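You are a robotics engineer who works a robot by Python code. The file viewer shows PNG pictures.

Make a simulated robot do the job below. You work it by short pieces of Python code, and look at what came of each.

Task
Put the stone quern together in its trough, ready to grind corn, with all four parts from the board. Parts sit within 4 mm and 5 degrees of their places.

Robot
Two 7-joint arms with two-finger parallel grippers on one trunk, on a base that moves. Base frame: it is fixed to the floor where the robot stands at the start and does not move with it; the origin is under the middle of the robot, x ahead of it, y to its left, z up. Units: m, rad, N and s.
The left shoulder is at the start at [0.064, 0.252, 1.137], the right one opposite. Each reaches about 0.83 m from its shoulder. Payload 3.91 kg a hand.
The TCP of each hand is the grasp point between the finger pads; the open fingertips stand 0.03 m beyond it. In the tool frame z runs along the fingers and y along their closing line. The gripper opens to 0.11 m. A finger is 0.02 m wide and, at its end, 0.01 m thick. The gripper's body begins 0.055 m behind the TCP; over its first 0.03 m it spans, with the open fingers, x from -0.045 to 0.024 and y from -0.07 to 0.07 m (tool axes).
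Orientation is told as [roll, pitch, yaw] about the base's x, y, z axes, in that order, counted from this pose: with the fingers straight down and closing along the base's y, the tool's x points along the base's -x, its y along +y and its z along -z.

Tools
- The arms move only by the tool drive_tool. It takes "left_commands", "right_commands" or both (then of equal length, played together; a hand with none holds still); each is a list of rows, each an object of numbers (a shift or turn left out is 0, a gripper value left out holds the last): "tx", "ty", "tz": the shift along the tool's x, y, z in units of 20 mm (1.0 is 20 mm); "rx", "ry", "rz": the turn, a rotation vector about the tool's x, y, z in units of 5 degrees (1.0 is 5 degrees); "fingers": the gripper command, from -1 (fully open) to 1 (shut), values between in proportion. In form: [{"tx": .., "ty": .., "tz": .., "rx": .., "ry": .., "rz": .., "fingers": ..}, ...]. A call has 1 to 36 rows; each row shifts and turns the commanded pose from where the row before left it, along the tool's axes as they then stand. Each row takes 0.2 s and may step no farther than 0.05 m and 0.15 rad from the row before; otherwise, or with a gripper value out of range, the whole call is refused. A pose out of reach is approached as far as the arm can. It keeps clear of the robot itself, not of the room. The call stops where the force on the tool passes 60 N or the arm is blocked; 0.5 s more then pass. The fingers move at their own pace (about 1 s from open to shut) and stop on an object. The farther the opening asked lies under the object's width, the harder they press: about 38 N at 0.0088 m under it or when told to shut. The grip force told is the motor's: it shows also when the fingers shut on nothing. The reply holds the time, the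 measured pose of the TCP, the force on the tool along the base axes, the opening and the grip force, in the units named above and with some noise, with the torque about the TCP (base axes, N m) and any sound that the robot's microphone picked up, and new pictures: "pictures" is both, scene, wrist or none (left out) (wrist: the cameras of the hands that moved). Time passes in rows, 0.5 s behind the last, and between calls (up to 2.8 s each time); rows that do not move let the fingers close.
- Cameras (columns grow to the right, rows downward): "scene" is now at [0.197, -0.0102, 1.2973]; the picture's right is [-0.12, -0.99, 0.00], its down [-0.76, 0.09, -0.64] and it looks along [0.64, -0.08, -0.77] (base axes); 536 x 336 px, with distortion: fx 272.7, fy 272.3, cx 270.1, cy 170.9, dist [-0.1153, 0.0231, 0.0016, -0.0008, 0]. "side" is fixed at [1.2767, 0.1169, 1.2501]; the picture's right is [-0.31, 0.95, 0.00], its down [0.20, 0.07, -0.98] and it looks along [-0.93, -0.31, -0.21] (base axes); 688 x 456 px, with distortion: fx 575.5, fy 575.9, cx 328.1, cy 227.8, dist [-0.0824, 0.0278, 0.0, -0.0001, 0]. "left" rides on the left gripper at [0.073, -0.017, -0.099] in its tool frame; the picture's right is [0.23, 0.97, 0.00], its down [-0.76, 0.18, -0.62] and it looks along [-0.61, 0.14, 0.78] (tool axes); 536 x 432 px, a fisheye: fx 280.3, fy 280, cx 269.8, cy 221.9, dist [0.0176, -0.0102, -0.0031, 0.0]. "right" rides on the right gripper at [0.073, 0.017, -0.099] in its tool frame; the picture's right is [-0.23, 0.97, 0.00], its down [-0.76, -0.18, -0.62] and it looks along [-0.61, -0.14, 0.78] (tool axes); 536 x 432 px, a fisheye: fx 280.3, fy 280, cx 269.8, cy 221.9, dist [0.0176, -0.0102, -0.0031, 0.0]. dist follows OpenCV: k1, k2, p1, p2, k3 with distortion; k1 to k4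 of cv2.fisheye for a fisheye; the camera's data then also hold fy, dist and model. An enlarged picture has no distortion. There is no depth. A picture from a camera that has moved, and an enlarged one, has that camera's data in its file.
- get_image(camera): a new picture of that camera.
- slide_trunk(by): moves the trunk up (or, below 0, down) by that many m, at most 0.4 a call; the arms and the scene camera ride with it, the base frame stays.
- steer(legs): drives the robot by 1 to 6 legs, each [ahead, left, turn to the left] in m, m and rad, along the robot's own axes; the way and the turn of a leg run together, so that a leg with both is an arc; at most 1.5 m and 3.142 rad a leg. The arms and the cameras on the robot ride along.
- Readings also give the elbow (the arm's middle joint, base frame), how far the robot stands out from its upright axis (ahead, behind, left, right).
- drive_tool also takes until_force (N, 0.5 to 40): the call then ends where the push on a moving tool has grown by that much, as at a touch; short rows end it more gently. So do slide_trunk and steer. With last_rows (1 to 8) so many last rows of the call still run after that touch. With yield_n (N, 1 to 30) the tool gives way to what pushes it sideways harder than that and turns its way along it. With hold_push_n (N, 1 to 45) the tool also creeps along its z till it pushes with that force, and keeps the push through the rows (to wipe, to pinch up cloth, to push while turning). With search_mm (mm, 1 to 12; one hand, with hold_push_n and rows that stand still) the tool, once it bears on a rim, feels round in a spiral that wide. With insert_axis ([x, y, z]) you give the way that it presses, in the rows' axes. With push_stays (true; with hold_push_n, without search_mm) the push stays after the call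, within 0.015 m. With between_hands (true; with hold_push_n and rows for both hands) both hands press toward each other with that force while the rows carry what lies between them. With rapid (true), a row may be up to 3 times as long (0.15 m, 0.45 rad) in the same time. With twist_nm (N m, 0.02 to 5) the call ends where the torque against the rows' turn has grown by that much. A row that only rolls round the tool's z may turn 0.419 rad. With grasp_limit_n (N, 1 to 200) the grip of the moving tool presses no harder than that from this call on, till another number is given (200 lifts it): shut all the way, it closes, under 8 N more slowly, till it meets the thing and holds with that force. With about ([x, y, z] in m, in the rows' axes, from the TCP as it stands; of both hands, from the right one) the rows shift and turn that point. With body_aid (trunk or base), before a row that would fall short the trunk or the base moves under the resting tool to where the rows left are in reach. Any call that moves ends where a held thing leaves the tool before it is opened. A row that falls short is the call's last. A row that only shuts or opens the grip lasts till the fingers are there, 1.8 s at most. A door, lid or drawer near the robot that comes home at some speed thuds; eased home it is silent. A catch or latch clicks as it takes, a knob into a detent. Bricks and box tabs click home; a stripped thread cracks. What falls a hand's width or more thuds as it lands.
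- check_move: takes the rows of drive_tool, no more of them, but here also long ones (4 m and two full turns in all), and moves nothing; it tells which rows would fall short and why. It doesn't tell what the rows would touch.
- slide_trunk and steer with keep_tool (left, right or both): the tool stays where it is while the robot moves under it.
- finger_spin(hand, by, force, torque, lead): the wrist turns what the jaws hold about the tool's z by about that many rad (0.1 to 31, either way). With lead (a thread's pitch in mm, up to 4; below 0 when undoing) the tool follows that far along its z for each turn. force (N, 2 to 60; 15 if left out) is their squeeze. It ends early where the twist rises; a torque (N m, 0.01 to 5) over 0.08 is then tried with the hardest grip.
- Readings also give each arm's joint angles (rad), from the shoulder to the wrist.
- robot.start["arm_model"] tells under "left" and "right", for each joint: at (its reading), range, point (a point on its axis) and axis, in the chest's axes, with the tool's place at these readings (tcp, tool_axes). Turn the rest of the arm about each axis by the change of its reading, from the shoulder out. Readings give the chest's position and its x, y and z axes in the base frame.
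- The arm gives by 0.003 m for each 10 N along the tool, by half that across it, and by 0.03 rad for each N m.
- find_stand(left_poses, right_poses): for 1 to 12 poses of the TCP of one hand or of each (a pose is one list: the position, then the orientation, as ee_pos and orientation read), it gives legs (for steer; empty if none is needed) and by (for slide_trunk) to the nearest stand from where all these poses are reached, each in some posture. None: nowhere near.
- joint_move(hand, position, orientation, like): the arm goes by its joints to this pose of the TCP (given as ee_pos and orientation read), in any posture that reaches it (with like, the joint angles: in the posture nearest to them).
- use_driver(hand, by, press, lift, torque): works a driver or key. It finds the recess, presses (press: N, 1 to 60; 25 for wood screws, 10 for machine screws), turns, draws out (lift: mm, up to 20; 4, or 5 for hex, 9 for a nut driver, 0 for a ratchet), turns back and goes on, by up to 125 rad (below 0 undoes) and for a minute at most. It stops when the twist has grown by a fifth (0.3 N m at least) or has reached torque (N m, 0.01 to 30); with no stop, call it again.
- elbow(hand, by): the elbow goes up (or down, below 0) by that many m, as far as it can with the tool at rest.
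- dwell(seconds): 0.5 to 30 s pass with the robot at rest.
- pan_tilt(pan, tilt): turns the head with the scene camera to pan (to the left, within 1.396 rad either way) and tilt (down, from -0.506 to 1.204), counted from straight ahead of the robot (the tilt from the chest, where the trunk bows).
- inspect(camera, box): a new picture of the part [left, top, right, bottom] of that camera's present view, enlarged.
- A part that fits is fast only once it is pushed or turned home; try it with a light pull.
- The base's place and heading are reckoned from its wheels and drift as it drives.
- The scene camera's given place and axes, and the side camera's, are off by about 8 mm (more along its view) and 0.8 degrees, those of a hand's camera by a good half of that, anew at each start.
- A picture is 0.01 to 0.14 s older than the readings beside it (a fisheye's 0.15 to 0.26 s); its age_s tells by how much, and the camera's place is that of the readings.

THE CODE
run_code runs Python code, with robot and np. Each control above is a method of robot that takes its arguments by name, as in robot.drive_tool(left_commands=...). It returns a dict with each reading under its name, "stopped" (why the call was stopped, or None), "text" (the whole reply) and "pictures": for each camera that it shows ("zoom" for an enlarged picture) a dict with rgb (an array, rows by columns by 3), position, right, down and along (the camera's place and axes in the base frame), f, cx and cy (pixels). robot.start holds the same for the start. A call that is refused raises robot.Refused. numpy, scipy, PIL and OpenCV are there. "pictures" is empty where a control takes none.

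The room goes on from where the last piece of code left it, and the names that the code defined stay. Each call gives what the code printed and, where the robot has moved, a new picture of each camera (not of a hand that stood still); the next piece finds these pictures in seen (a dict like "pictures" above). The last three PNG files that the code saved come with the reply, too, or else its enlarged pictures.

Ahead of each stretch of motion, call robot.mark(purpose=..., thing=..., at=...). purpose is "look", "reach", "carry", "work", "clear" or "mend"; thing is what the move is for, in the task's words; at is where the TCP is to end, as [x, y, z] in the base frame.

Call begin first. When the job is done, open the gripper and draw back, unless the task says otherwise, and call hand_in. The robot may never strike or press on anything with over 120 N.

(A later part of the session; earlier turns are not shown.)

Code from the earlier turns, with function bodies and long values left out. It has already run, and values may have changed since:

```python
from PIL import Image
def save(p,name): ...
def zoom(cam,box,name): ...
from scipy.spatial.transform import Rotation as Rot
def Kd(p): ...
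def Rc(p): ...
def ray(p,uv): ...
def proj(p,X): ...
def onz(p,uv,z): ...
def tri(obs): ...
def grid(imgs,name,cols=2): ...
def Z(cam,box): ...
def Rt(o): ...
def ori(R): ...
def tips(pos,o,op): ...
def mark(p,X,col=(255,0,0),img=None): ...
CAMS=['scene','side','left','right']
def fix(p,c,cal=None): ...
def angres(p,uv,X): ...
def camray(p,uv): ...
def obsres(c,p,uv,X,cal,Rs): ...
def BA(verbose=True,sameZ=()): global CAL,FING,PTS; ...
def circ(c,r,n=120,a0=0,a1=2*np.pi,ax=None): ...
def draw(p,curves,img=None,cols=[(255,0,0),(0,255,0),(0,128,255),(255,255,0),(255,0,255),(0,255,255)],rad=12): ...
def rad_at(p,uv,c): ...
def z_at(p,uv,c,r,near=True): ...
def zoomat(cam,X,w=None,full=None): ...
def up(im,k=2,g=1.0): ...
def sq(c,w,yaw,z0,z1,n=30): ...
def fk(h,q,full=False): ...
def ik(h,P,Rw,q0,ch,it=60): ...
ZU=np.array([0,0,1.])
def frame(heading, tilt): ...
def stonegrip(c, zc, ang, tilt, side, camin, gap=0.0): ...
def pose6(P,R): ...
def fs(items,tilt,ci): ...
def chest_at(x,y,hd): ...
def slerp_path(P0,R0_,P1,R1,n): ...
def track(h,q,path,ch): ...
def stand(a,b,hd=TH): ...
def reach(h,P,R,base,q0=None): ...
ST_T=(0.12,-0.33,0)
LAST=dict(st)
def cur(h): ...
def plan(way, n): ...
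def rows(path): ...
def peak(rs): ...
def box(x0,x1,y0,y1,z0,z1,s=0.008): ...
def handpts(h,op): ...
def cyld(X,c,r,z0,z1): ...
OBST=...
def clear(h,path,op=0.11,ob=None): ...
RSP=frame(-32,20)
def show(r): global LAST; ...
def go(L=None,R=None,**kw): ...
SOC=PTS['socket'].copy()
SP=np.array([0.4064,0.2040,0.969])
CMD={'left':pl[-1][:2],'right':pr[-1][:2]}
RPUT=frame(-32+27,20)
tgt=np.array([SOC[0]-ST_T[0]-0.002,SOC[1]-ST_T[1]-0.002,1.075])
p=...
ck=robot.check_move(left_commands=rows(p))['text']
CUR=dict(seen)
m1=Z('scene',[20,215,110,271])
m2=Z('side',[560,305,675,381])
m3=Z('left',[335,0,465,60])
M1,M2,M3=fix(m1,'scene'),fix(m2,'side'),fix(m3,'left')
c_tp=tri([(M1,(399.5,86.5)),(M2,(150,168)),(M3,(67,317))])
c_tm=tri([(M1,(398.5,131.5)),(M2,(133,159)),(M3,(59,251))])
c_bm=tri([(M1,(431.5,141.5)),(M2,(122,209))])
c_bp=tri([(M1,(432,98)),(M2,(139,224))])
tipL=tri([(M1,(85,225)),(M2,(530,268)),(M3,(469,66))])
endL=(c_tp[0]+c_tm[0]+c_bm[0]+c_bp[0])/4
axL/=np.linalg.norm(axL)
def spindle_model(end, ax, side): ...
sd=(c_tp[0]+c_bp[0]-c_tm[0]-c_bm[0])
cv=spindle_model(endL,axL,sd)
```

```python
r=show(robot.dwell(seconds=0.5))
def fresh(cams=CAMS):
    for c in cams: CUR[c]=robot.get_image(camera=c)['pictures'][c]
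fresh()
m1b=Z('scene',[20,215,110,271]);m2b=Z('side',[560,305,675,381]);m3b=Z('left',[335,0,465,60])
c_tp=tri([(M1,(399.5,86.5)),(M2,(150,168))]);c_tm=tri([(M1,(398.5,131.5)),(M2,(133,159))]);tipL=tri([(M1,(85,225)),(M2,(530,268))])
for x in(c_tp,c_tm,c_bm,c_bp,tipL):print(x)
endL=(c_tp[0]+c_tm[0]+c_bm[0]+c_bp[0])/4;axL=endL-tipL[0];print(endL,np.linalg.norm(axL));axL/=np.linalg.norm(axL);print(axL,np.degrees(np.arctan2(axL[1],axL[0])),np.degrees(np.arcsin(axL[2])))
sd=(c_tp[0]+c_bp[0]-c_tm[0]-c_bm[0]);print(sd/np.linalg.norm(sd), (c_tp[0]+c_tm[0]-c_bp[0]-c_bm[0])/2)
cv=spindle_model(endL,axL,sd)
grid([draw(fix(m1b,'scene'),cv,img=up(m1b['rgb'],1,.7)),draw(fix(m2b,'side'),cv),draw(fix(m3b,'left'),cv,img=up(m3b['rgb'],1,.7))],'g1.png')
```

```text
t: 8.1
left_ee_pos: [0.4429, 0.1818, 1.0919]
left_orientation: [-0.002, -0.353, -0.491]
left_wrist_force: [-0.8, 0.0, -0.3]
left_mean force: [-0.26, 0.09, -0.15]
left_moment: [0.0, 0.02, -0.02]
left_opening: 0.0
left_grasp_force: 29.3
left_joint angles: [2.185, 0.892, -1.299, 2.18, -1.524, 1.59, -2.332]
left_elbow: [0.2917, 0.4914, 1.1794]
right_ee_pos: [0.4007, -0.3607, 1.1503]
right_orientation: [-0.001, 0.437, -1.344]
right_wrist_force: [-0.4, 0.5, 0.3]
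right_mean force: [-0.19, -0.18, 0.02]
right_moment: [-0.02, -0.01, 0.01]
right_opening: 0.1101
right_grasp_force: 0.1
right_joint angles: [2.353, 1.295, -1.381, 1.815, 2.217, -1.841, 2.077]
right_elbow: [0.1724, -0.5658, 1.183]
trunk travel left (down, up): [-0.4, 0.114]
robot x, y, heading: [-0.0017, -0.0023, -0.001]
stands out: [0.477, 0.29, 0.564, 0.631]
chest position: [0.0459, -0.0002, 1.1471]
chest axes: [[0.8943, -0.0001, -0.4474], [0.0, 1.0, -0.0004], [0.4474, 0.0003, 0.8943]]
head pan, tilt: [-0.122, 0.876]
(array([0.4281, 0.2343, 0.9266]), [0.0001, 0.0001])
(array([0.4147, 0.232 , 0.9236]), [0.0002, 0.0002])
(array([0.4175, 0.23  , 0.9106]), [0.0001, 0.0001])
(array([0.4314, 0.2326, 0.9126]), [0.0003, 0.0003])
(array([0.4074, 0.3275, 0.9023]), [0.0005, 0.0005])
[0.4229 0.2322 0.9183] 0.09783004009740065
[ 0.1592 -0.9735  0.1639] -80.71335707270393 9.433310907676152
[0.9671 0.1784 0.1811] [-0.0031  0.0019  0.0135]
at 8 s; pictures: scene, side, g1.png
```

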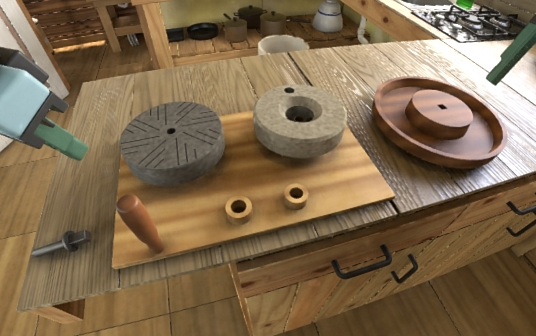

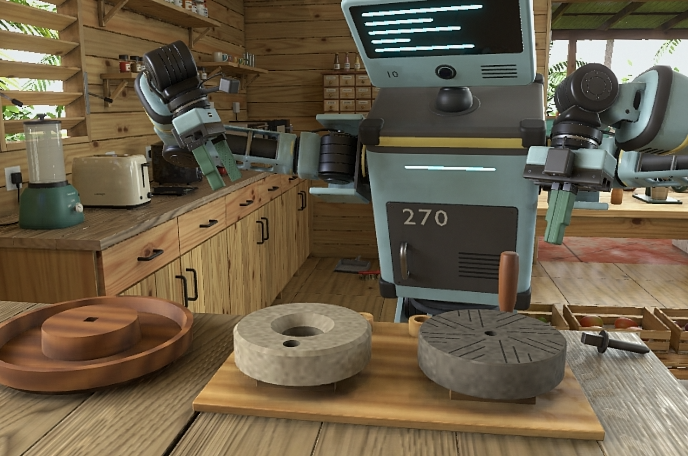

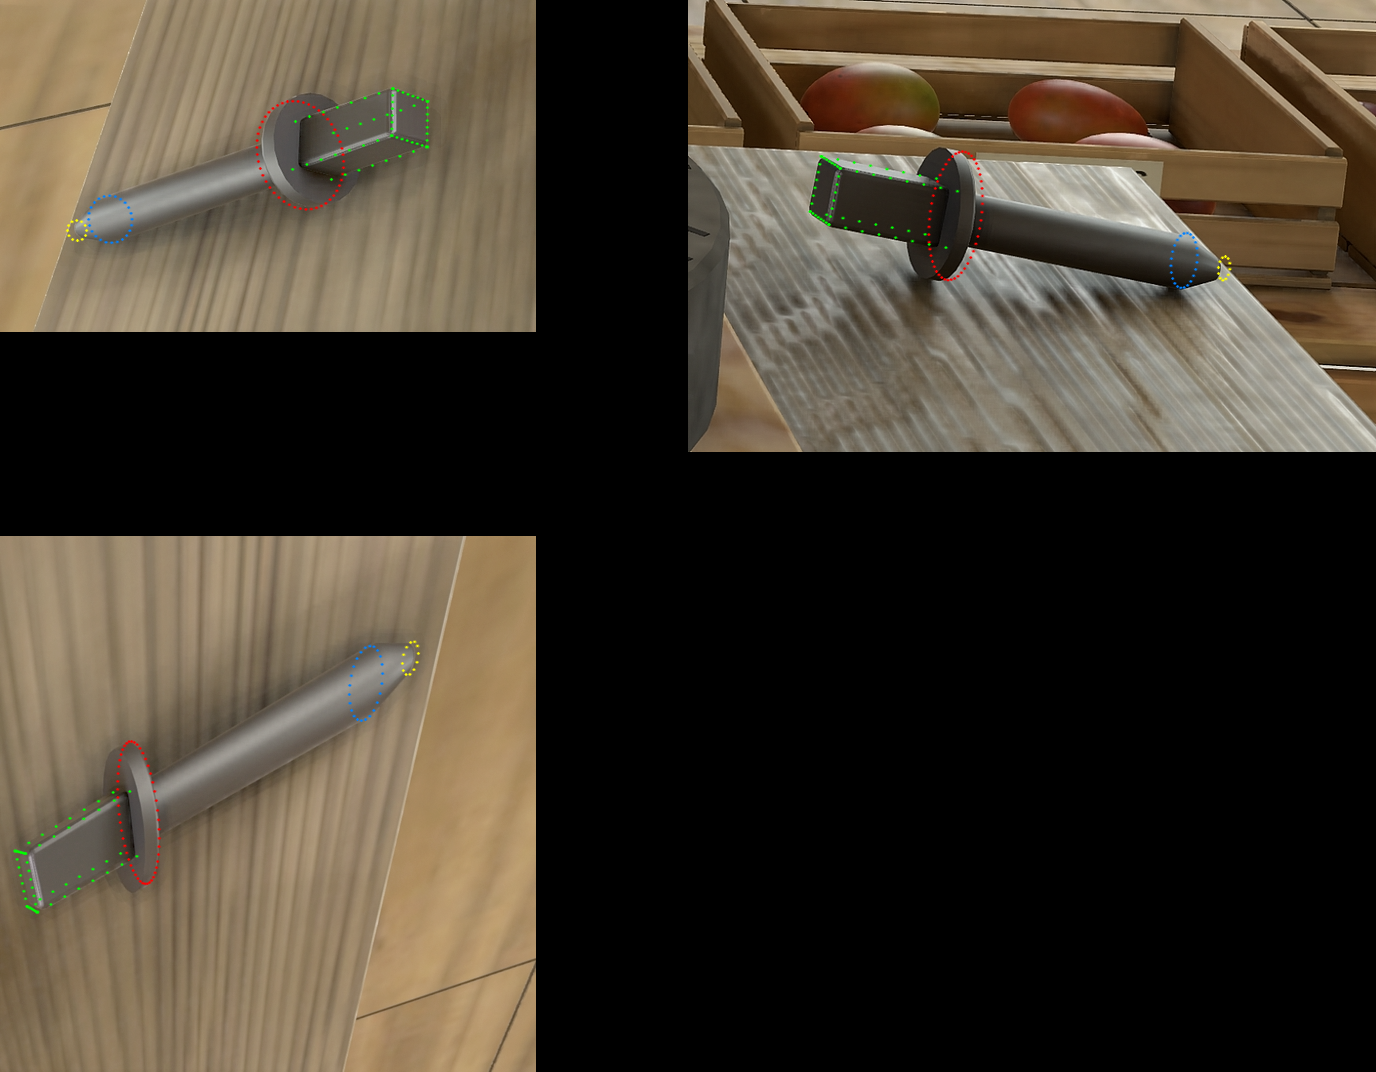

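```python
TABLE=0.896
hdL=np.degrees(np.arctan2(axL[1],axL[0]))
TAU=48
RG=frame(hdL+180,-TAU)
gp=endL-axL*0.057
corner=np.array([gp[0],gp[1],TABLE+0.003])
PG=corner-RG@np.array([-0.0096,0,0.0295])
print(PG,ori(RG),'axis in tool',RG.T@axL,'end in tool',RG.T@(endL-PG),'grip pt',RG.T@(gp-PG),'side',RG.T@sd/np.linalg.norm(sd))
def upright(axT,sdT,yaw):
    # tool rotation that puts the spindle's axis straight down and a flat's normal at heading yaw
    s=sdT-axT*(sdT@axT);s/=np.linalg.norm(s);A_=np.c_[axT,s,np.cross(axT,s)]
    w=np.array([np.cos(np.radians(yaw)),np.sin(np.radians(yaw)),0]);B_=np.c_[-ZU,w,np.cross(-ZU,w)]
    return B_@A_.T
axT=RG.T@axL;sdT=RG.T@sd;endT=RG.T@(endL-PG)
q0=LAST['left_joint angles'];ch0=chest_at(0,0,0)
PLn,RLn=cur('left')
qg,e,el=track('left',q0,slerp_path(PLn,RLn,PG,RG,12),ch0);print(qg,e,el)
for k in range(4):
    Ru=upright(axT,sdT,9+90*k);hd=np.degrees(np.arctan2(Ru[1,2],Ru[0,2]))
    if -120<hd<60:
      for T in(ST_T,(0.125,-0.37,0)):
        Pu=np.r_[SOC[:2],SOC[2]-0.029]-Ru@endT
        print(k,round(hd,1),np.degrees(ori(Ru)),Pu,T,reach('left',Pu,Ru,T,qg))
preG=PG+[0,0.008,0.055]
pl=plan([(PLn,RLn,0.0),((PLn+preG)/2+[0,0.01,0.02],Rot.from_rotvec(0.55*Rot.from_matrix(RG@RLn.T).as_rotvec()).as_matrix()@RLn,0.04),(preG,RG,0.045)],23)
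OB2={k:v for k,v in OBST.items() if k not in('spindle','collar')}
print(peak(rows(pl)),clear('left',pl,ob=OB2),clear('left',[(PG,RG,0.045)],ob=OB2))
print(robot.check_move(left_commands=rows(pl)+rows(plan([(preG,RG,0.045),(PG,RG,0.045)],4)))['text'])
```

```text
[0.4114 0.303  0.9259] [0.     0.8378 1.7329] axis in tool [ 0.7819 -0.      0.6234] end in tool [ 0.0424 -0.      0.0584] grip pt [-0.0022 -0.      0.0228] side [ 0.1212 -0.9833 -0.1361]
[ 1.6963  1.4835 -1.476   2.0573 -0.937   0.8884 -1.1786] 1.8745294407307407e-16 [0.1224 0.5839 1.1191]
2 -70.5 [  0.     -51.4333 -70.5168] [ 0.6241 -0.4468  0.9898] (0.12, -0.33, 0) left q[ 2.06  0.3  -1.68  1.77 -1.9   0.61 -2.72] e0.0000 margin0.28 elbow z1.14
2 -70.5 [  0.     -51.4333 -70.5168] [ 0.6241 -0.4468  0.9898] (0.125, -0.37, 0) left q[ 2.03  0.42 -1.65  1.87 -1.89  0.63 -2.77] e0.0000 margin0.23 elbow z1.13
3 19.5 [  0.     -51.4333  19.4832] [ 0.6125 -0.4713  0.9898] (0.12, -0.33, 0) left q[ 2.3  -0.39 -1.89  1.39 -2.02  1.67 -1.02] e0.0000 margin0.01 elbow z1.21
3 19.5 [  0.     -51.4333  19.4832] [ 0.6125 -0.4713  0.9898] (0.125, -0.37, 0) left q[ 2.34 -0.28 -1.91  1.57 -2.01  1.67 -0.94] e0.0000 margin0.12 elbow z1.22
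(np.float64(0.0109), np.float64(0.142)) {'handlef': 0.059} {}
every row is in reach
at 8 s; pictures: scene, side
```

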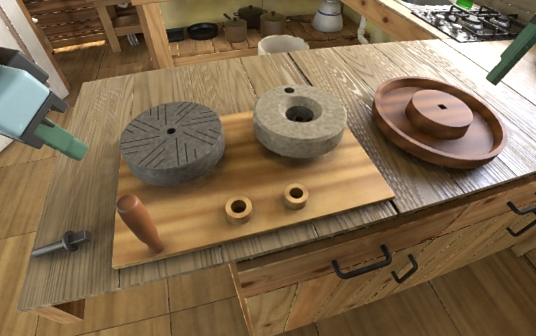

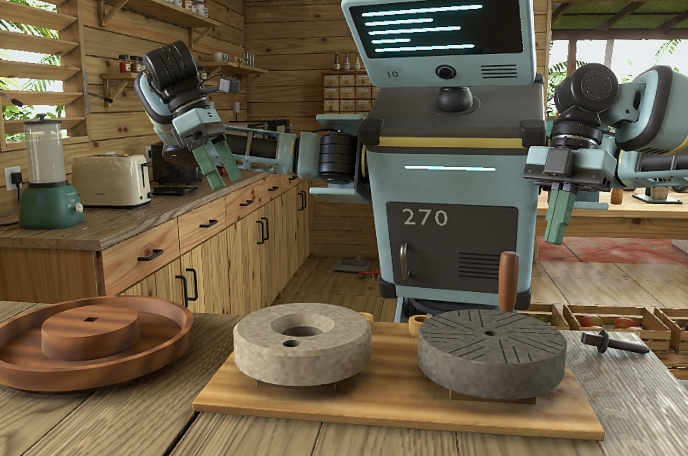

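```python
robot.mark(purpose='mend',thing='spindle',at=PG.tolist())
r=go(rows(pl));CMD['left']=pl[-1][:2]
fresh(['left','scene','side'])
n1=zoomat('left',gp,w=130)
F,_=handpts('left',0.045)
fing=[PG+RG@np.array([sx*0.0096,sy*0.008,z]) for sx in(-1,1) for sy in(-1,1) for z in np.linspace(0,0.0295,6)]
Image.fromarray(up(draw(fix(n1,'left'),cv+[fing],img=up(n1['rgb'],1,.7)),1)).save('g1.png')
print(preG,ori(RG))
```

```text
t: 13.1
left_ee_pos: [0.4118, 0.3105, 0.9811]
left_orientation: [0.003, 0.835, 1.728]
left_wrist_force: [-0.1, 0.2, 0.5]
left_moment: [0.02, 0.02, -0.04]
left_opening: 0.0449
left_grasp_force: 0.0
left_joint angles: [1.721, 1.508, -1.34, 2.053, -0.901, 1.026, -1.103]
left_elbow: [0.1119, 0.5795, 1.1291]
right_ee_pos: [0.4008, -0.3612, 1.1502]
right_orientation: [-0.001, 0.437, -1.345]
right_wrist_force: [-0.3, 0.1, -0.8]
right_moment: [0.0, 0.0, 0.0]
right_opening: 0.1101
right_grasp_force: 0.0
right_joint angles: [2.353, 1.295, -1.381, 1.815, 2.217, -1.841, 2.077]
right_elbow: [0.1724, -0.5658, 1.183]
left joints allow a turn about the tool's z of: [1.92, -4.014]
trunk travel left (down, up): [-0.4, 0.114]
robot x, y, heading: [-0.0017, -0.0024, -0.001]
stands out: [0.478, 0.29, 0.649, 0.632]
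chest position: [0.0461, -0.0007, 1.1471]
chest axes: [[0.8943, 0.0, -0.4475], [0.0, 1.0, 0.0], [0.4475, 0.0, 0.8943]]
head pan, tilt: [-0.122, 0.876]
[0.4114 0.311  0.9809] [0.     0.8378 1.7329]
at 13 s; pictures: scene, left, side, g1.png
```

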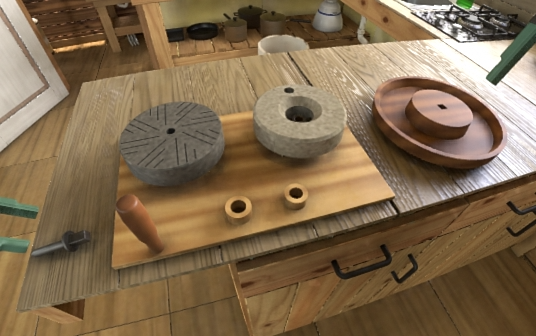

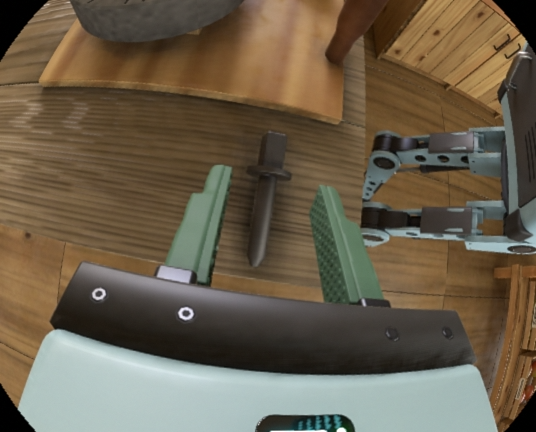

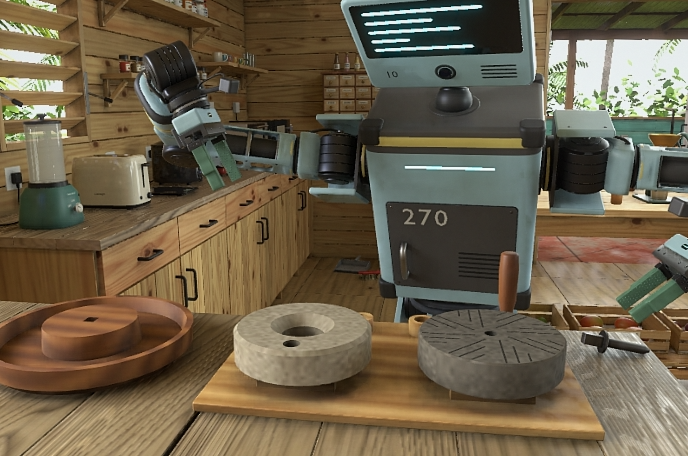

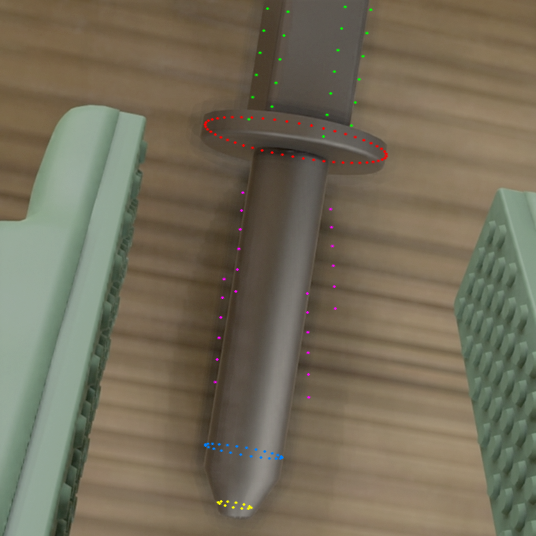

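```python
PG2=PG-np.r_[axL[:2],0]*0.0012
p=plan([(*CMD['left'],0.045),(PG2,RG,0.032)],7)
r=go(rows(p),until_force=6);CMD['left']=p[-1][:2]
if not r['stopped']:
    r=go([{'fingers':1.0},{},{}])
print(PG2)
```

```text
t: 16.4
left_ee_pos: [0.4124, 0.3027, 0.9256]
left_orientation: [0.001, 0.835, 1.726]
left_wrist_force: [-0.5, 0.7, -0.6]
left_moment: [0.01, -0.01, 0.02]
left_opening: 0.0319
left_grasp_force: 0.0
left_joint angles: [1.614, 1.471, -1.395, 2.035, -0.941, 0.908, -1.19]
left_elbow: [0.1219, 0.5814, 1.118]
right_ee_pos: [0.401, -0.3612, 1.1501]
right_orientation: [-0.001, 0.437, -1.345]
right_wrist_force: [1.0, 0.1, 0.3]
right_moment: [0.0, -0.01, 0.0]
right_opening: 0.1101
right_grasp_force: 0.0
right_joint angles: [2.353, 1.295, -1.381, 1.815, 2.217, -1.841, 2.077]
right_elbow: [0.1724, -0.5658, 1.183]
left joints allow a turn about the tool's z of: [1.745, -4.189]
trunk travel left (down, up): [-0.4, 0.114]
robot x, y, heading: [-0.0017, -0.0024, -0.001]
stands out: [0.478, 0.29, 0.647, 0.632]
chest position: [0.0462, -0.0007, 1.147]
chest axes: [[0.8942, 0.0, -0.4476], [0.0, 1.0, 0.0], [0.4476, 0.0, 0.8942]]
head pan, tilt: [-0.122, 0.876]
t: 17.4
left_ee_pos: [0.4125, 0.3027, 0.9256]
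left_orientation: [0.001, 0.835, 1.726]
left_wrist_force: [0.3, 0.3, 0.4]
left_mean force: [0.25, -0.05, 0.24]
left_moment: [0.01, 0.01, 0.0]
left_opening: 0.0132
left_grasp_force: 37.9
left_joint angles: [1.614, 1.471, -1.395, 2.035, -0.941, 0.908, -1.19]
left_elbow: [0.1219, 0.5814, 1.118]
right_ee_pos: [0.4009, -0.3612, 1.1501]
right_orientation: [-0.001, 0.437, -1.345]
right_wrist_force: [0.2, -0.1, 1.2]
right_mean force: [-0.17, -0.24, 0.1]
right_moment: [-0.02, -0.02, 0.0]
right_opening: 0.1101
right_grasp_force: 0.0
right_joint angles: [2.353, 1.295, -1.381, 1.815, 2.217, -1.841, 2.077]
right_elbow: [0.1724, -0.5658, 1.183]
left joints allow a turn about the tool's z of: [1.745, -4.189]
trunk travel left (down, up): [-0.4, 0.114]
robot x, y, heading: [-0.0017, -0.0024, -0.001]
stands out: [0.478, 0.29, 0.647, 0.632]
chest position: [0.0462, -0.0007, 1.1471]
chest axes: [[0.8942, 0.0, -0.4476], [0.0, 1.0, 0.0], [0.4476, 0.0, 0.8942]]
head pan, tilt: [-0.122, 0.876]
[0.4112 0.3042 0.9259]
at 17 s; pictures: scene, left, side
```

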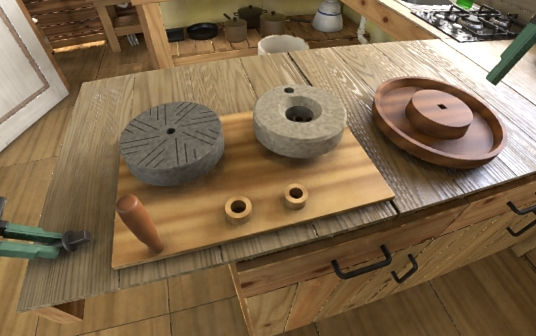

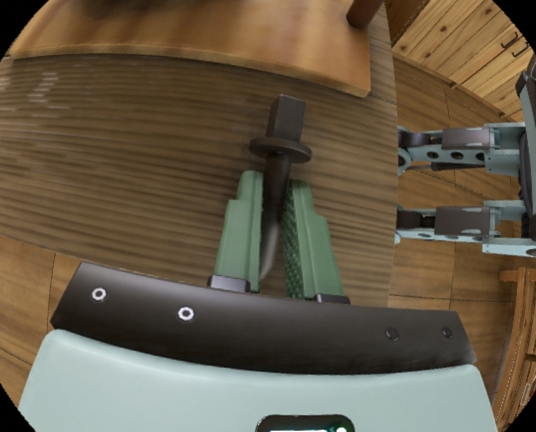

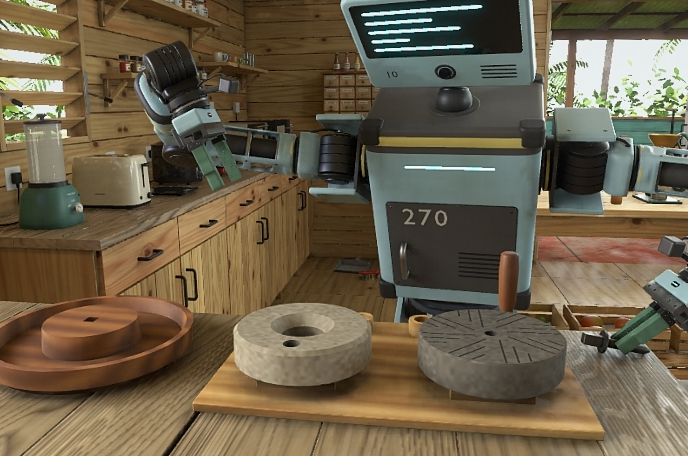

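```python
robot.mark(purpose='carry',thing='spindle',at=[0.624,-0.447,0.99])
CMD['left']=cur('left')
P0=CMD['left'][0]
p=plan([(*CMD['left'],None),(P0+[0.003,-0.002,0.025],RG,None),(P0+[0.025,-0.012,0.075],RG,None)],8)
r=go(rows(p)+[{},{}]);CMD['left']=p[-1][:2]
fresh(['left','scene','side'])
Pn,Rn_=cur('left')
cv=spindle_model(Pn+Rn_@endT,Rn_@axT,Rn_@sdT)
o1=zoomat('left',Pn+Rn_@(endT-axT*0.03),w=110);o2=zoomat('side',Pn+Rn_@(endT-axT*0.04),w=115);o3=zoomat('scene',Pn+Rn_@(endT-axT*0.04),w=90)
grid([draw(fix(o1,'left'),cv,img=up(o1['rgb'],1,.7)),draw(fix(o2,'side'),cv),draw(fix(o3,'scene'),cv,img=up(o3['rgb'],1,.7))],'g1.png')
```

```text
t: 19.5
left_ee_pos: [0.4371, 0.2929, 1.0007]
left_orientation: [0.007, 0.839, 1.74]
left_wrist_force: [-0.7, 0.6, -1.6]
left_mean force: [-0.25, 0.01, -1.12]
left_moment: [0.05, 0.03, 0.0]
left_opening: 0.0132
left_grasp_force: 37.9
left_joint angles: [1.827, 1.422, -1.379, 2.005, -0.916, 1.045, -1.016]
left_elbow: [0.1405, 0.5783, 1.1294]
right_ee_pos: [0.401, -0.3611, 1.1501]
right_orientation: [-0.001, 0.437, -1.345]
right_wrist_force: [0.4, 0.4, -0.2]
right_mean force: [-0.15, -0.29, 0.17]
right_moment: [0.0, -0.01, -0.05]
right_opening: 0.1101
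right_grasp_force: 0.1
right_joint angles: [2.353, 1.295, -1.381, 1.815, 2.217, -1.841, 2.079]
right_elbow: [0.1785, -0.5621, 1.1809]
left joints allow a turn about the tool's z of: [1.92, -4.014]
trunk travel left (down, up): [-0.4, 0.114]
robot x, y, heading: [-0.0017, -0.0024, -0.001]
stands out: [0.488, 0.29, 0.645, 0.632]
chest position: [0.0463, -0.0007, 1.147]
chest axes: [[0.8941, 0.0, -0.4478], [0.0, 1.0, 0.0], [0.4478, 0.0, 0.8941]]
head pan, tilt: [-0.122, 0.876]
at 20 s; pictures: scene, left, side, g1.png
```

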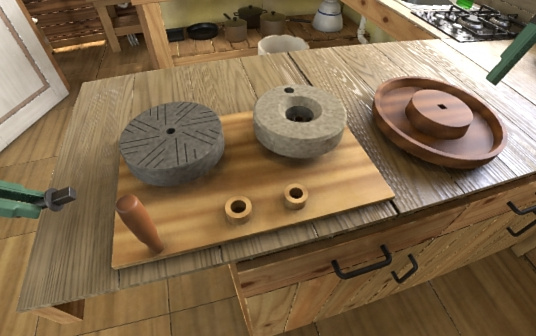

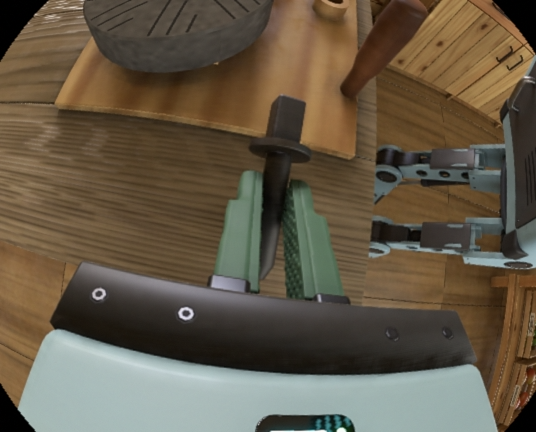

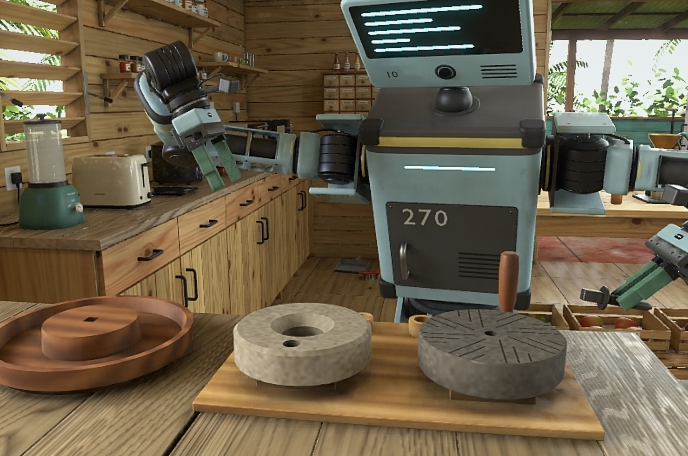

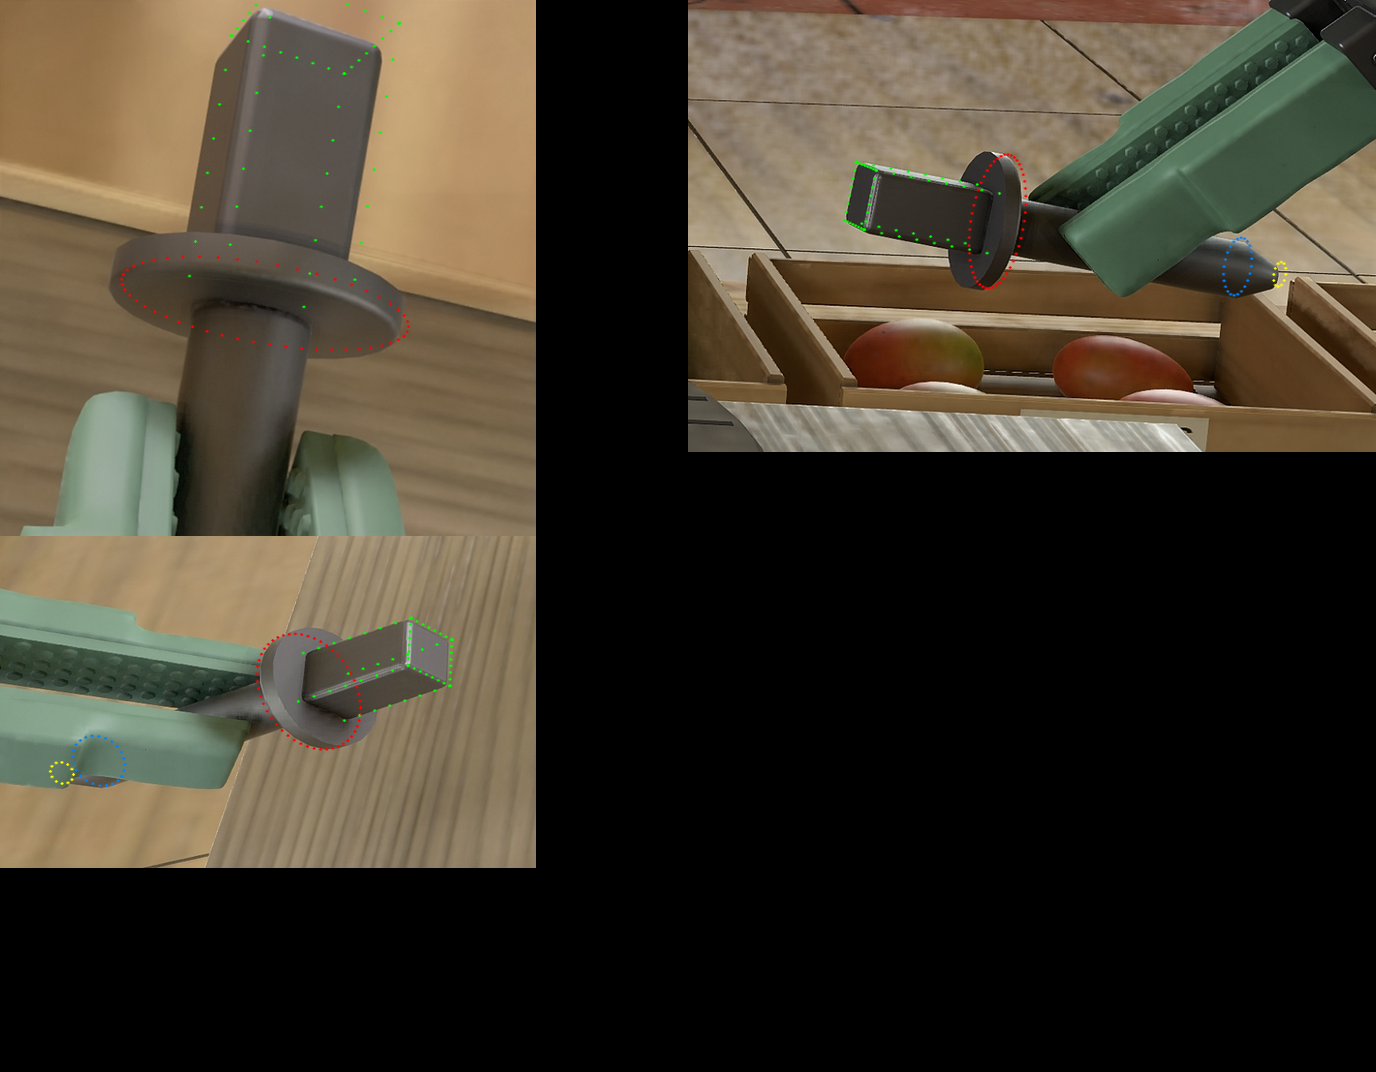

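```python
def integ(pose,rs):
    P,R=pose[0].copy(),pose[1].copy()
    for d in rs:
        P=P+R@np.array([d.get(k,0) for k in('tx','ty','tz')])*0.02
        R=R@Rot.from_rotvec(np.radians(5)*np.array([d.get(k,0) for k in('rx','ry','rz')])).as_matrix()
    return P,R
CMD['left']=integ((PG2,RG),rows(p));print(CMD['left'][0],ori(CMD['left'][1]))
sdT2=Rot.from_rotvec(axT*np.radians(0)).apply(sdT)
Ru=upright(axT,sdT2,189)
Pu=np.r_[SOC[:2],SOC[2]-0.029]-Ru@endT
ST_T=(0.12,-0.33,0)
tgt=np.array([Pu[0]-ST_T[0]-0.002,Pu[1]-ST_T[1]-0.002,1.085])
Ra=CMD['left'][1];rv=Rot.from_matrix(Ra.T@Ru).as_rotvec();print(rv,np.linalg.norm(rv))
def mid(s): return Ra@Rot.from_rotvec(rv*s).as_matrix()
p=plan([(*CMD['left'],None),(np.array([0.48,0.25,1.085]),mid(0.2),None),(np.array([0.52,0.12,1.125]),mid(0.5),None),(np.array([0.515,-0.02,1.115]),mid(0.78),None),(tgt,Ru,None)],31)
print(peak(rows(p)),clear('left',p,0.014,OB2),min(cyld(np.array([P+R@(endT-axT*d) for d in np.linspace(0,.1,6)]),*OBST[k]) for P,R,_ in p for k in('handle','bed','run')))
print(robot.check_move(left_commands=rows(p))['text'])
q=LAST['left_joint angles']
for P,R,_ in p[1::5]+[p[-1]]:
    q,e,el=ik('left',P,R,q,ch0,it=25);print(q.round(2),round(e,4),el)
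```

```text
[0.4362 0.2926 1.0009] [-0.001   0.8405  1.7398]
[ 0.0864 -0.1966  3.0236] 3.0312173927636468
(np.float64(0.0221), np.float64(0.134)) {} 0.04550040718577357
every row is in reach
[ 1.84  1.42 -1.35  2.02 -0.93  1.05 -1.01] 0.0 [0.1454 0.5794 1.1265]
[ 1.92  1.3  -1.26  1.96 -0.97  1.15 -1.18] 0.0 [0.1839 0.5676 1.1316]
[ 1.99  1.08 -1.2   1.89 -1.09  1.19 -1.5 ] 0.0 [0.2465 0.5362 1.1384]
[ 2.02  0.81 -1.18  1.86 -1.31  1.14 -1.88] 0.0 [0.3155 0.4772 1.1441]
[ 2.03  0.56 -1.23  1.85 -1.54  1.05 -2.26] 0.0 [0.363  0.408  1.1441]
[ 2.05  0.38 -1.33  1.79 -1.69  0.95 -2.61] 0.0 [0.3859 0.3512 1.1474]
[ 2.1   0.29 -1.44  1.75 -1.74  0.84 -2.82] 0.0 [0.3927 0.321  1.1604]
[ 2.14  0.29 -1.49  1.75 -1.71  0.79 -2.81] 0.0 [0.3913 0.3222 1.1731]
at 20 s; pictures: scene, side
```

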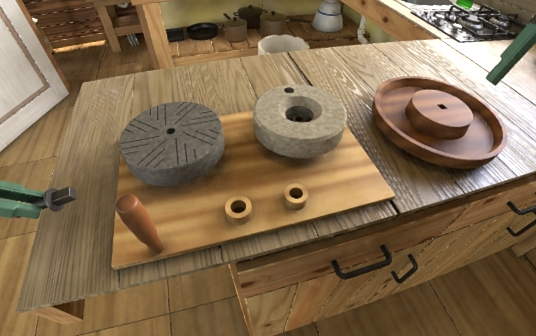

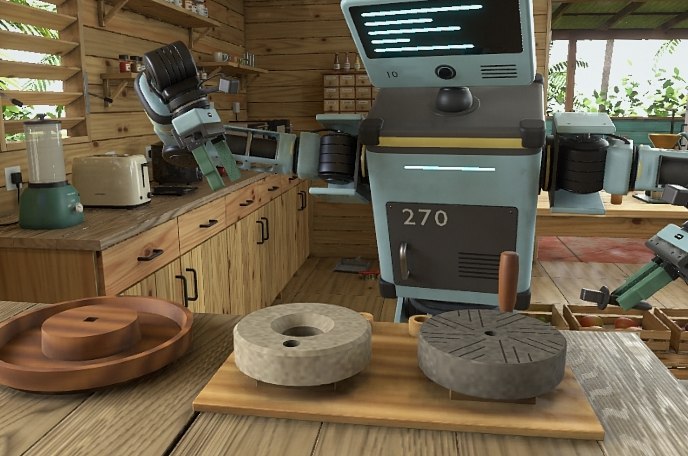

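```python
r=go(rows(p));CMD['left']=p[-1][:2]
if not r['stopped']:
    r=show(robot.steer(legs=[[ST_T[0]+0.002,ST_T[1]+0.002,0]]))
```

```text
t: 26.2
left_ee_pos: [0.5029, -0.1184, 1.083]
left_orientation: [-0.01, -0.898, -1.222]
left_wrist_force: [-0.1, -0.8, -1.7]
left_moment: [0.05, 0.0, 0.03]
left_opening: 0.0132
left_grasp_force: 38.3
left_joint angles: [2.047, 0.293, -1.403, 1.751, -1.761, 0.866, -2.838]
left_elbow: [0.3906, 0.3198, 1.1488]
right_ee_pos: [0.401, -0.3612, 1.1501]
right_orientation: [-0.001, 0.437, -1.345]
right_wrist_force: [0.7, -0.5, -0.3]
right_moment: [0.01, 0.03, -0.01]
right_opening: 0.1101
right_grasp_force: 0.1
right_joint angles: [2.349, 1.295, -1.382, 1.815, 2.217, -1.84, 2.077]
right_elbow: [0.173, -0.5653, 1.1845]
left joints allow a turn about the tool's z of: [0.175, -6.283]
trunk travel left (down, up): [-0.4, 0.114]
robot x, y, heading: [-0.0017, -0.0024, -0.001]
stands out: [0.545, 0.29, 0.38, 0.632]
chest position: [0.0451, -0.0006, 1.1494]
chest axes: [[0.8947, 0.0, -0.4467], [0.0, 1.0, 0.0], [0.4467, 0.0, 0.8947]]
head pan, tilt: [-0.122, 0.876]
t: 29.5
left_ee_pos: [0.6327, -0.444, 1.0834]
left_orientation: [-0.009, -0.898, -1.211]
left_wrist_force: [0.8, -0.6, -1.7]
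left_moment: [0.06, 0.01, -0.04]
left_opening: 0.0132
left_grasp_force: 38.4
left_joint angles: [2.049, 0.291, -1.403, 1.749, -1.759, 0.866, -2.838]
left_elbow: [0.5154, -0.0065, 1.1468]
right_ee_pos: [0.5359, -0.688, 1.1495]
right_orientation: [-0.002, 0.438, -1.331]
right_wrist_force: [0.0, 0.2, -0.4]
right_moment: [0.05, 0.02, 0.01]
right_opening: 0.1101
right_grasp_force: 0.0
right_joint angles: [2.349, 1.295, -1.382, 1.815, 2.217, -1.84, 2.077]
right_elbow: [0.3124, -0.8938, 1.1814]
trunk travel left (down, up): [-0.403, 0.112]
robot x, y, heading: [0.1301, -0.3327, 0.017]
stands out: [0.546, 0.289, 0.378, 0.633]
chest position: [0.1751, -0.3317, 1.1482]
chest axes: [[0.8943, 0.0116, -0.4474], [-0.0126, 0.9999, 0.0008], [0.4473, 0.0049, 0.8944]]
head pan, tilt: [-0.122, 0.876]
at 29 s; pictures: scene, right, left, side
```

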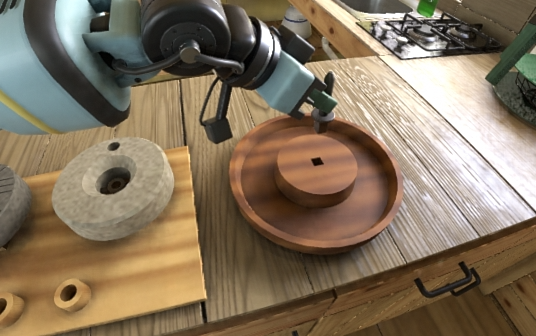

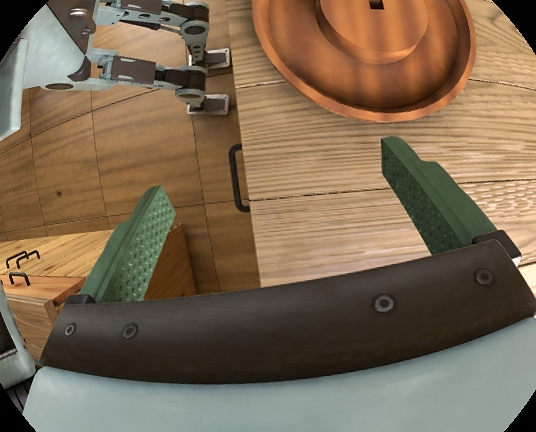

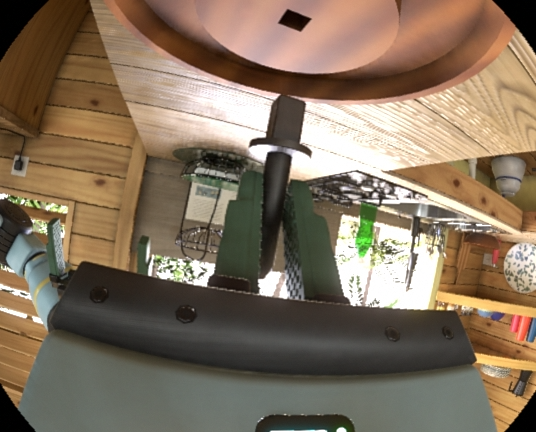

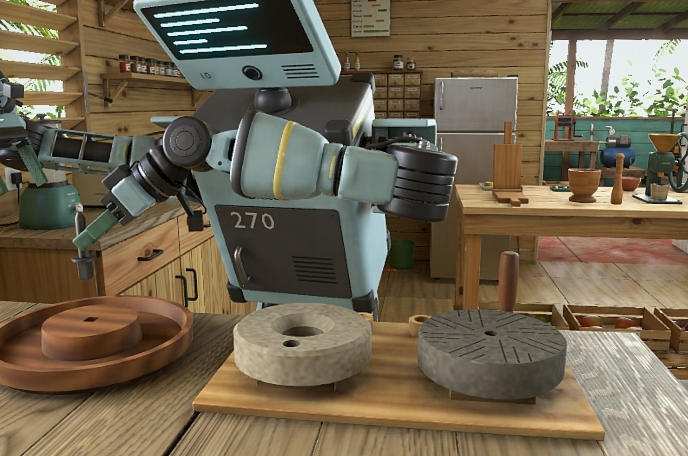

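```python
def brief(r):
    global LAST
    for k,v in r.items():
        if k not in('pictures','text'): LAST[k]=v
    for l in r['text'].split('\n'):
        if not any(s in l for s in('elbow','stands out','head pan','trunk travel','chest axes','allow a turn')): print(l)
    return r
show=brief
r=show(robot.dwell(seconds=1.0));fresh()
Pn,Rn_=cur('left');En=Pn+Rn_@endT
cv=spindle_model(En,Rn_@axT,Rn_@sdT)+[circ(SOC,0.0683),sq(SOC,0.0175,np.radians(9),SOC[2],SOC[2],6)]
a1=zoomat('scene',SOC,w=70);a2=zoomat('left',SOC,w=70);a3=zoomat('right',SOC,w=70);a4=zoomat('scene',En+[0,0,0.04],w=110);a5=zoomat('side',En+[0,0,0.045],w=140);a6=zoomat('left',En+[0,0,0.02],w=90)
grid([draw(fix(a1,'scene'),cv,rad=8),draw(fix(a2,'left'),cv,rad=8),draw(fix(a3,'right'),cv,rad=8)],'g1.png')
grid([draw(fix(a4,'scene'),cv,img=up(a4['rgb'],1,.7),rad=8),draw(fix(a5,'side'),cv,img=up(a5['rgb'],1,.7),rad=8),draw(fix(a6,'left'),cv,img=up(a6['rgb'],1,.6),rad=8)],'g2.png')
```

```text
t: 30.5
left_ee_pos: [0.6325, -0.4422, 1.0834]
left_orientation: [-0.009, -0.898, -1.213]
left_wrist_force: [0.1, 0.6, -2.0]
left_mean force: [0.03, -0.12, -1.42]
left_moment: [0.03, 0.03, 0.05]
left_opening: 0.0132
left_grasp_force: 38.6
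left_joint angles: [2.049, 0.291, -1.403, 1.751, -1.759, 0.866, -2.838]
right_ee_pos: [0.5343, -0.6875, 1.1497]
right_orientation: [-0.001, 0.437, -1.331]
right_wrist_force: [0.1, -0.3, -0.2]
right_mean force: [-0.07, -0.09, -0.08]
right_moment: [0.0, 0.0, 0.0]
right_opening: 0.1101
right_grasp_force: 0.2
right_joint angles: [2.351, 1.295, -1.382, 1.815, 2.217, -1.84, 2.077]
robot x, y, heading: [0.13, -0.3323, 0.017]
chest position: [0.1741, -0.3293, 1.1492]
at 30 s; pictures: scene, side, g1.png, g2.png
```

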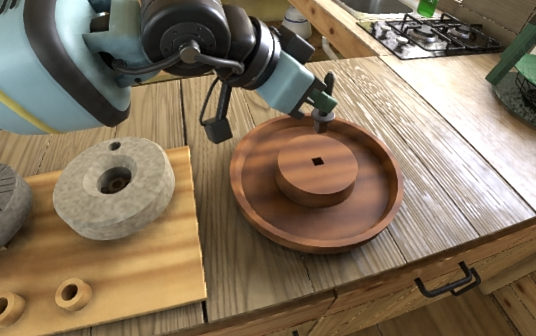

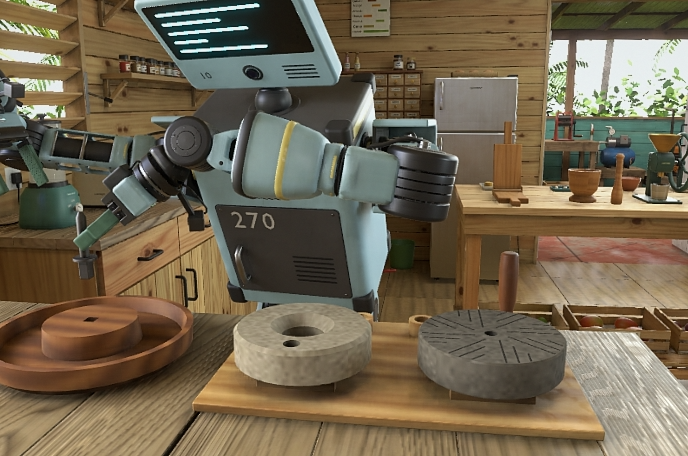

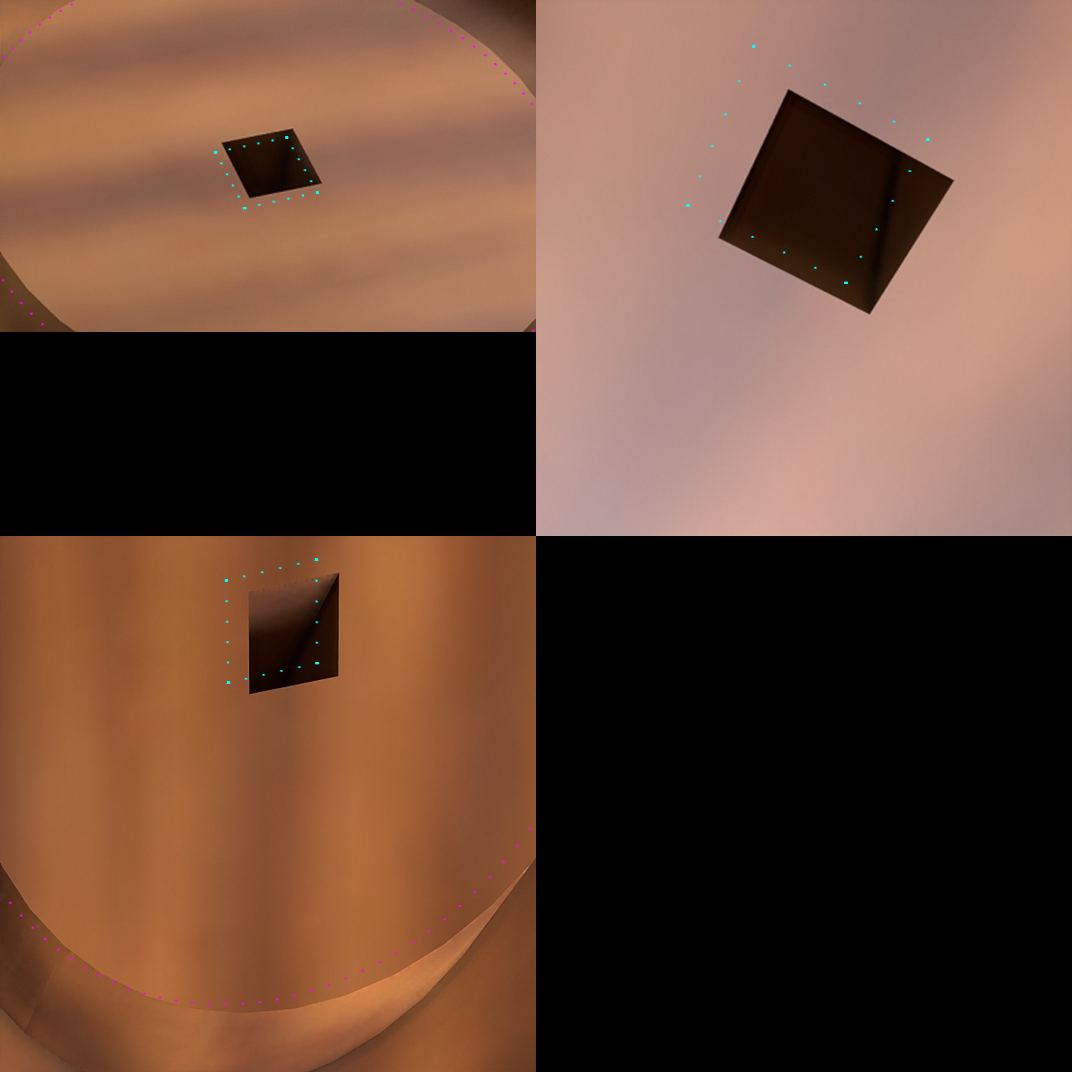

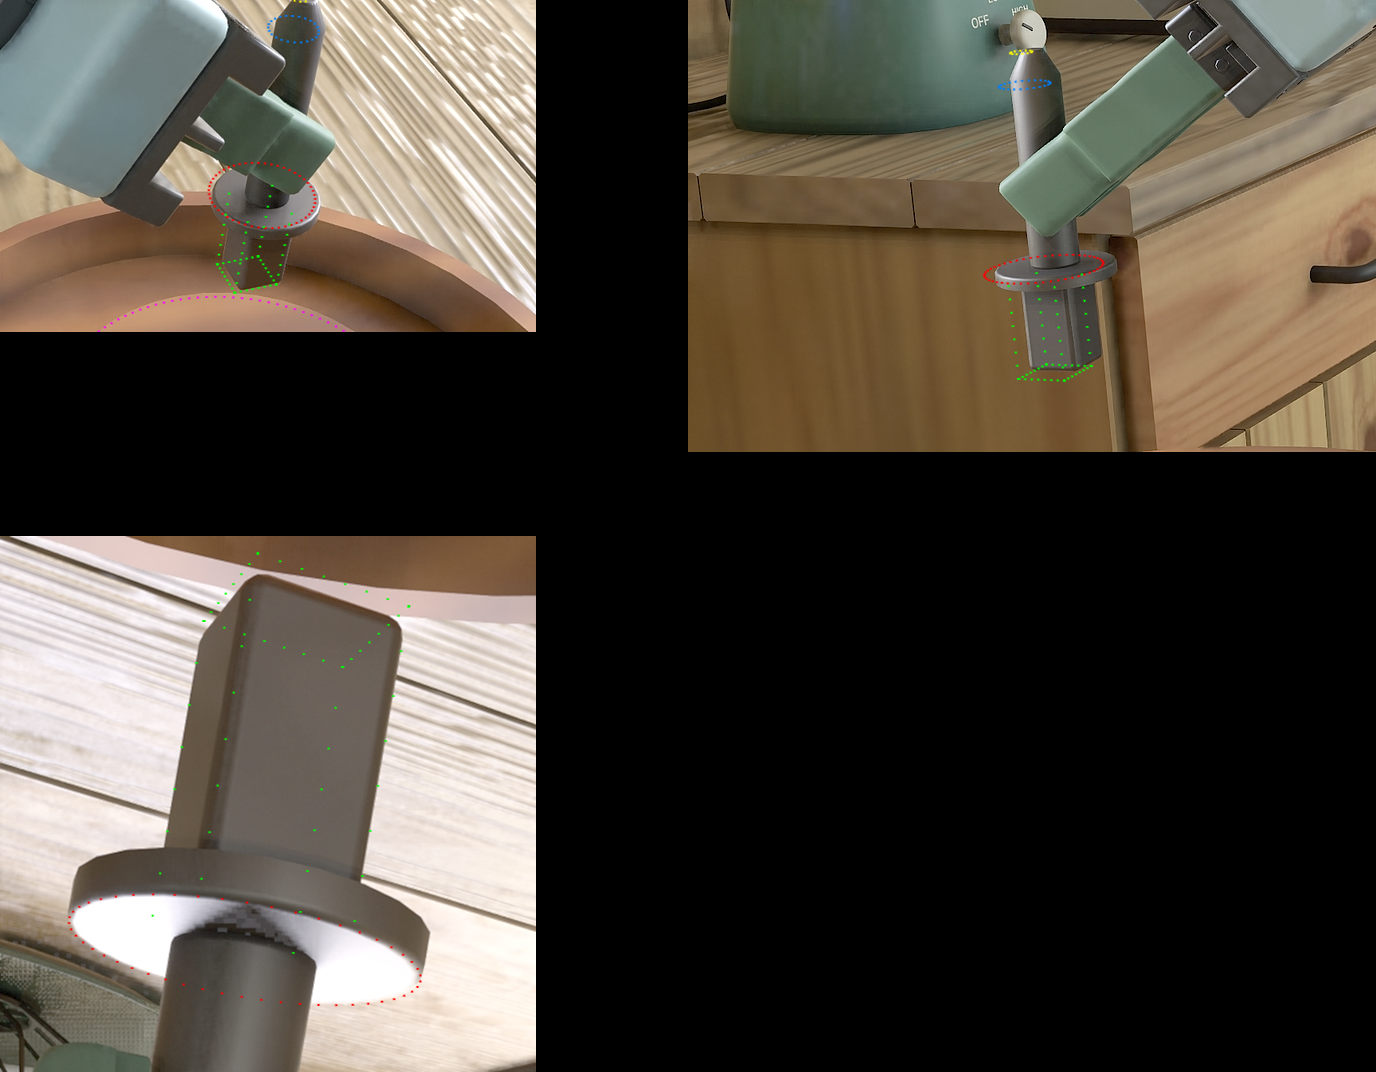

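```python
obsS={'scene':(a1,[(222,143),(292,129),(322,183),(250,198)]),'left':(a2,[(418,180),(334,314),(183,238),(252,89)]),'right':(a3,[(339,37),(338,140),(249,158),(249,56)])}
for c,(p_,uv) in obsS.items():
    X=onz(fix(p_,c),uv,SOC[2]);e=[X[0]-X[3],X[1]-X[2]];f_=[X[0]-X[1],X[3]-X[2]]
    print(c,X.mean(0),np.degrees([np.arctan2(v[1],v[0]) for v in e+f_]),[round(np.linalg.norm(v),4) for v in e+f_])
cs=[tri([(fix(p_,c),uv[i]) for c,(p_,uv) in obsS.items()]) for i in range(4)]
print(cs);SOC_T=np.mean([c[0] for c in cs],0);print(SOC_T)
print('collar in hand',tri([(fix(a4,'scene'),(266,199)),(fix(a6,'left'),(246,413))]),En-Rn_@axT*0.0325)
print('tang corner',tri([(fix(a4,'scene'),(241,289)),(fix(a6,'left'),(259,41))]))
print('axis now',Rn_@axT,'flat',np.degrees(np.arctan2((Rn_@sdT)[1],(Rn_@sdT)[0])))
```

```text
scene [ 0.633  -0.4669  0.9492] [ 8.3261  8.8236 98.4418 98.6061] [np.float64(0.0173), np.float64(0.0173), np.float64(0.0172), np.float64(0.0174)]
left [ 0.6349 -0.4663  0.9492] [ 8.1571  8.1606 98.2745 98.4652] [np.float64(0.0174), np.float64(0.0173), np.float64(0.0174), np.float64(0.0174)]
right [ 0.6353 -0.4672  0.9492] [ 8.1263  8.187  98.156  97.8577] [np.float64(0.0175), np.float64(0.0175), np.float64(0.0174), np.float64(0.0174)]
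[(array([ 0.6424, -0.4573,  0.9482]), [0.0009, 0.0003, 0.0007]), (array([ 0.645 , -0.4745,  0.9482]), [0.0009, 0.0003, 0.0006]), (array([ 0.6277, -0.477 ,  0.9482]), [0.0008, 0.0003, 0.0006]), (array([ 0.6252, -0.4598,  0.9482]), [0.0009, 0.0003, 0.0007])]
[ 0.6351 -0.4671  0.9482]
collar in hand (array([ 0.6395, -0.4621,  1.0448]), [0.0007, 0.0007]) [ 0.6389 -0.4603  1.0464]
tang corner (array([ 0.6318, -0.4569,  1.0141]), [0.0003, 0.0003])
axis now [-0.0052 -0.0022 -1.    ] flat -170.38562585777765
at 30 s; pictures: none, as the robot has not moved
```

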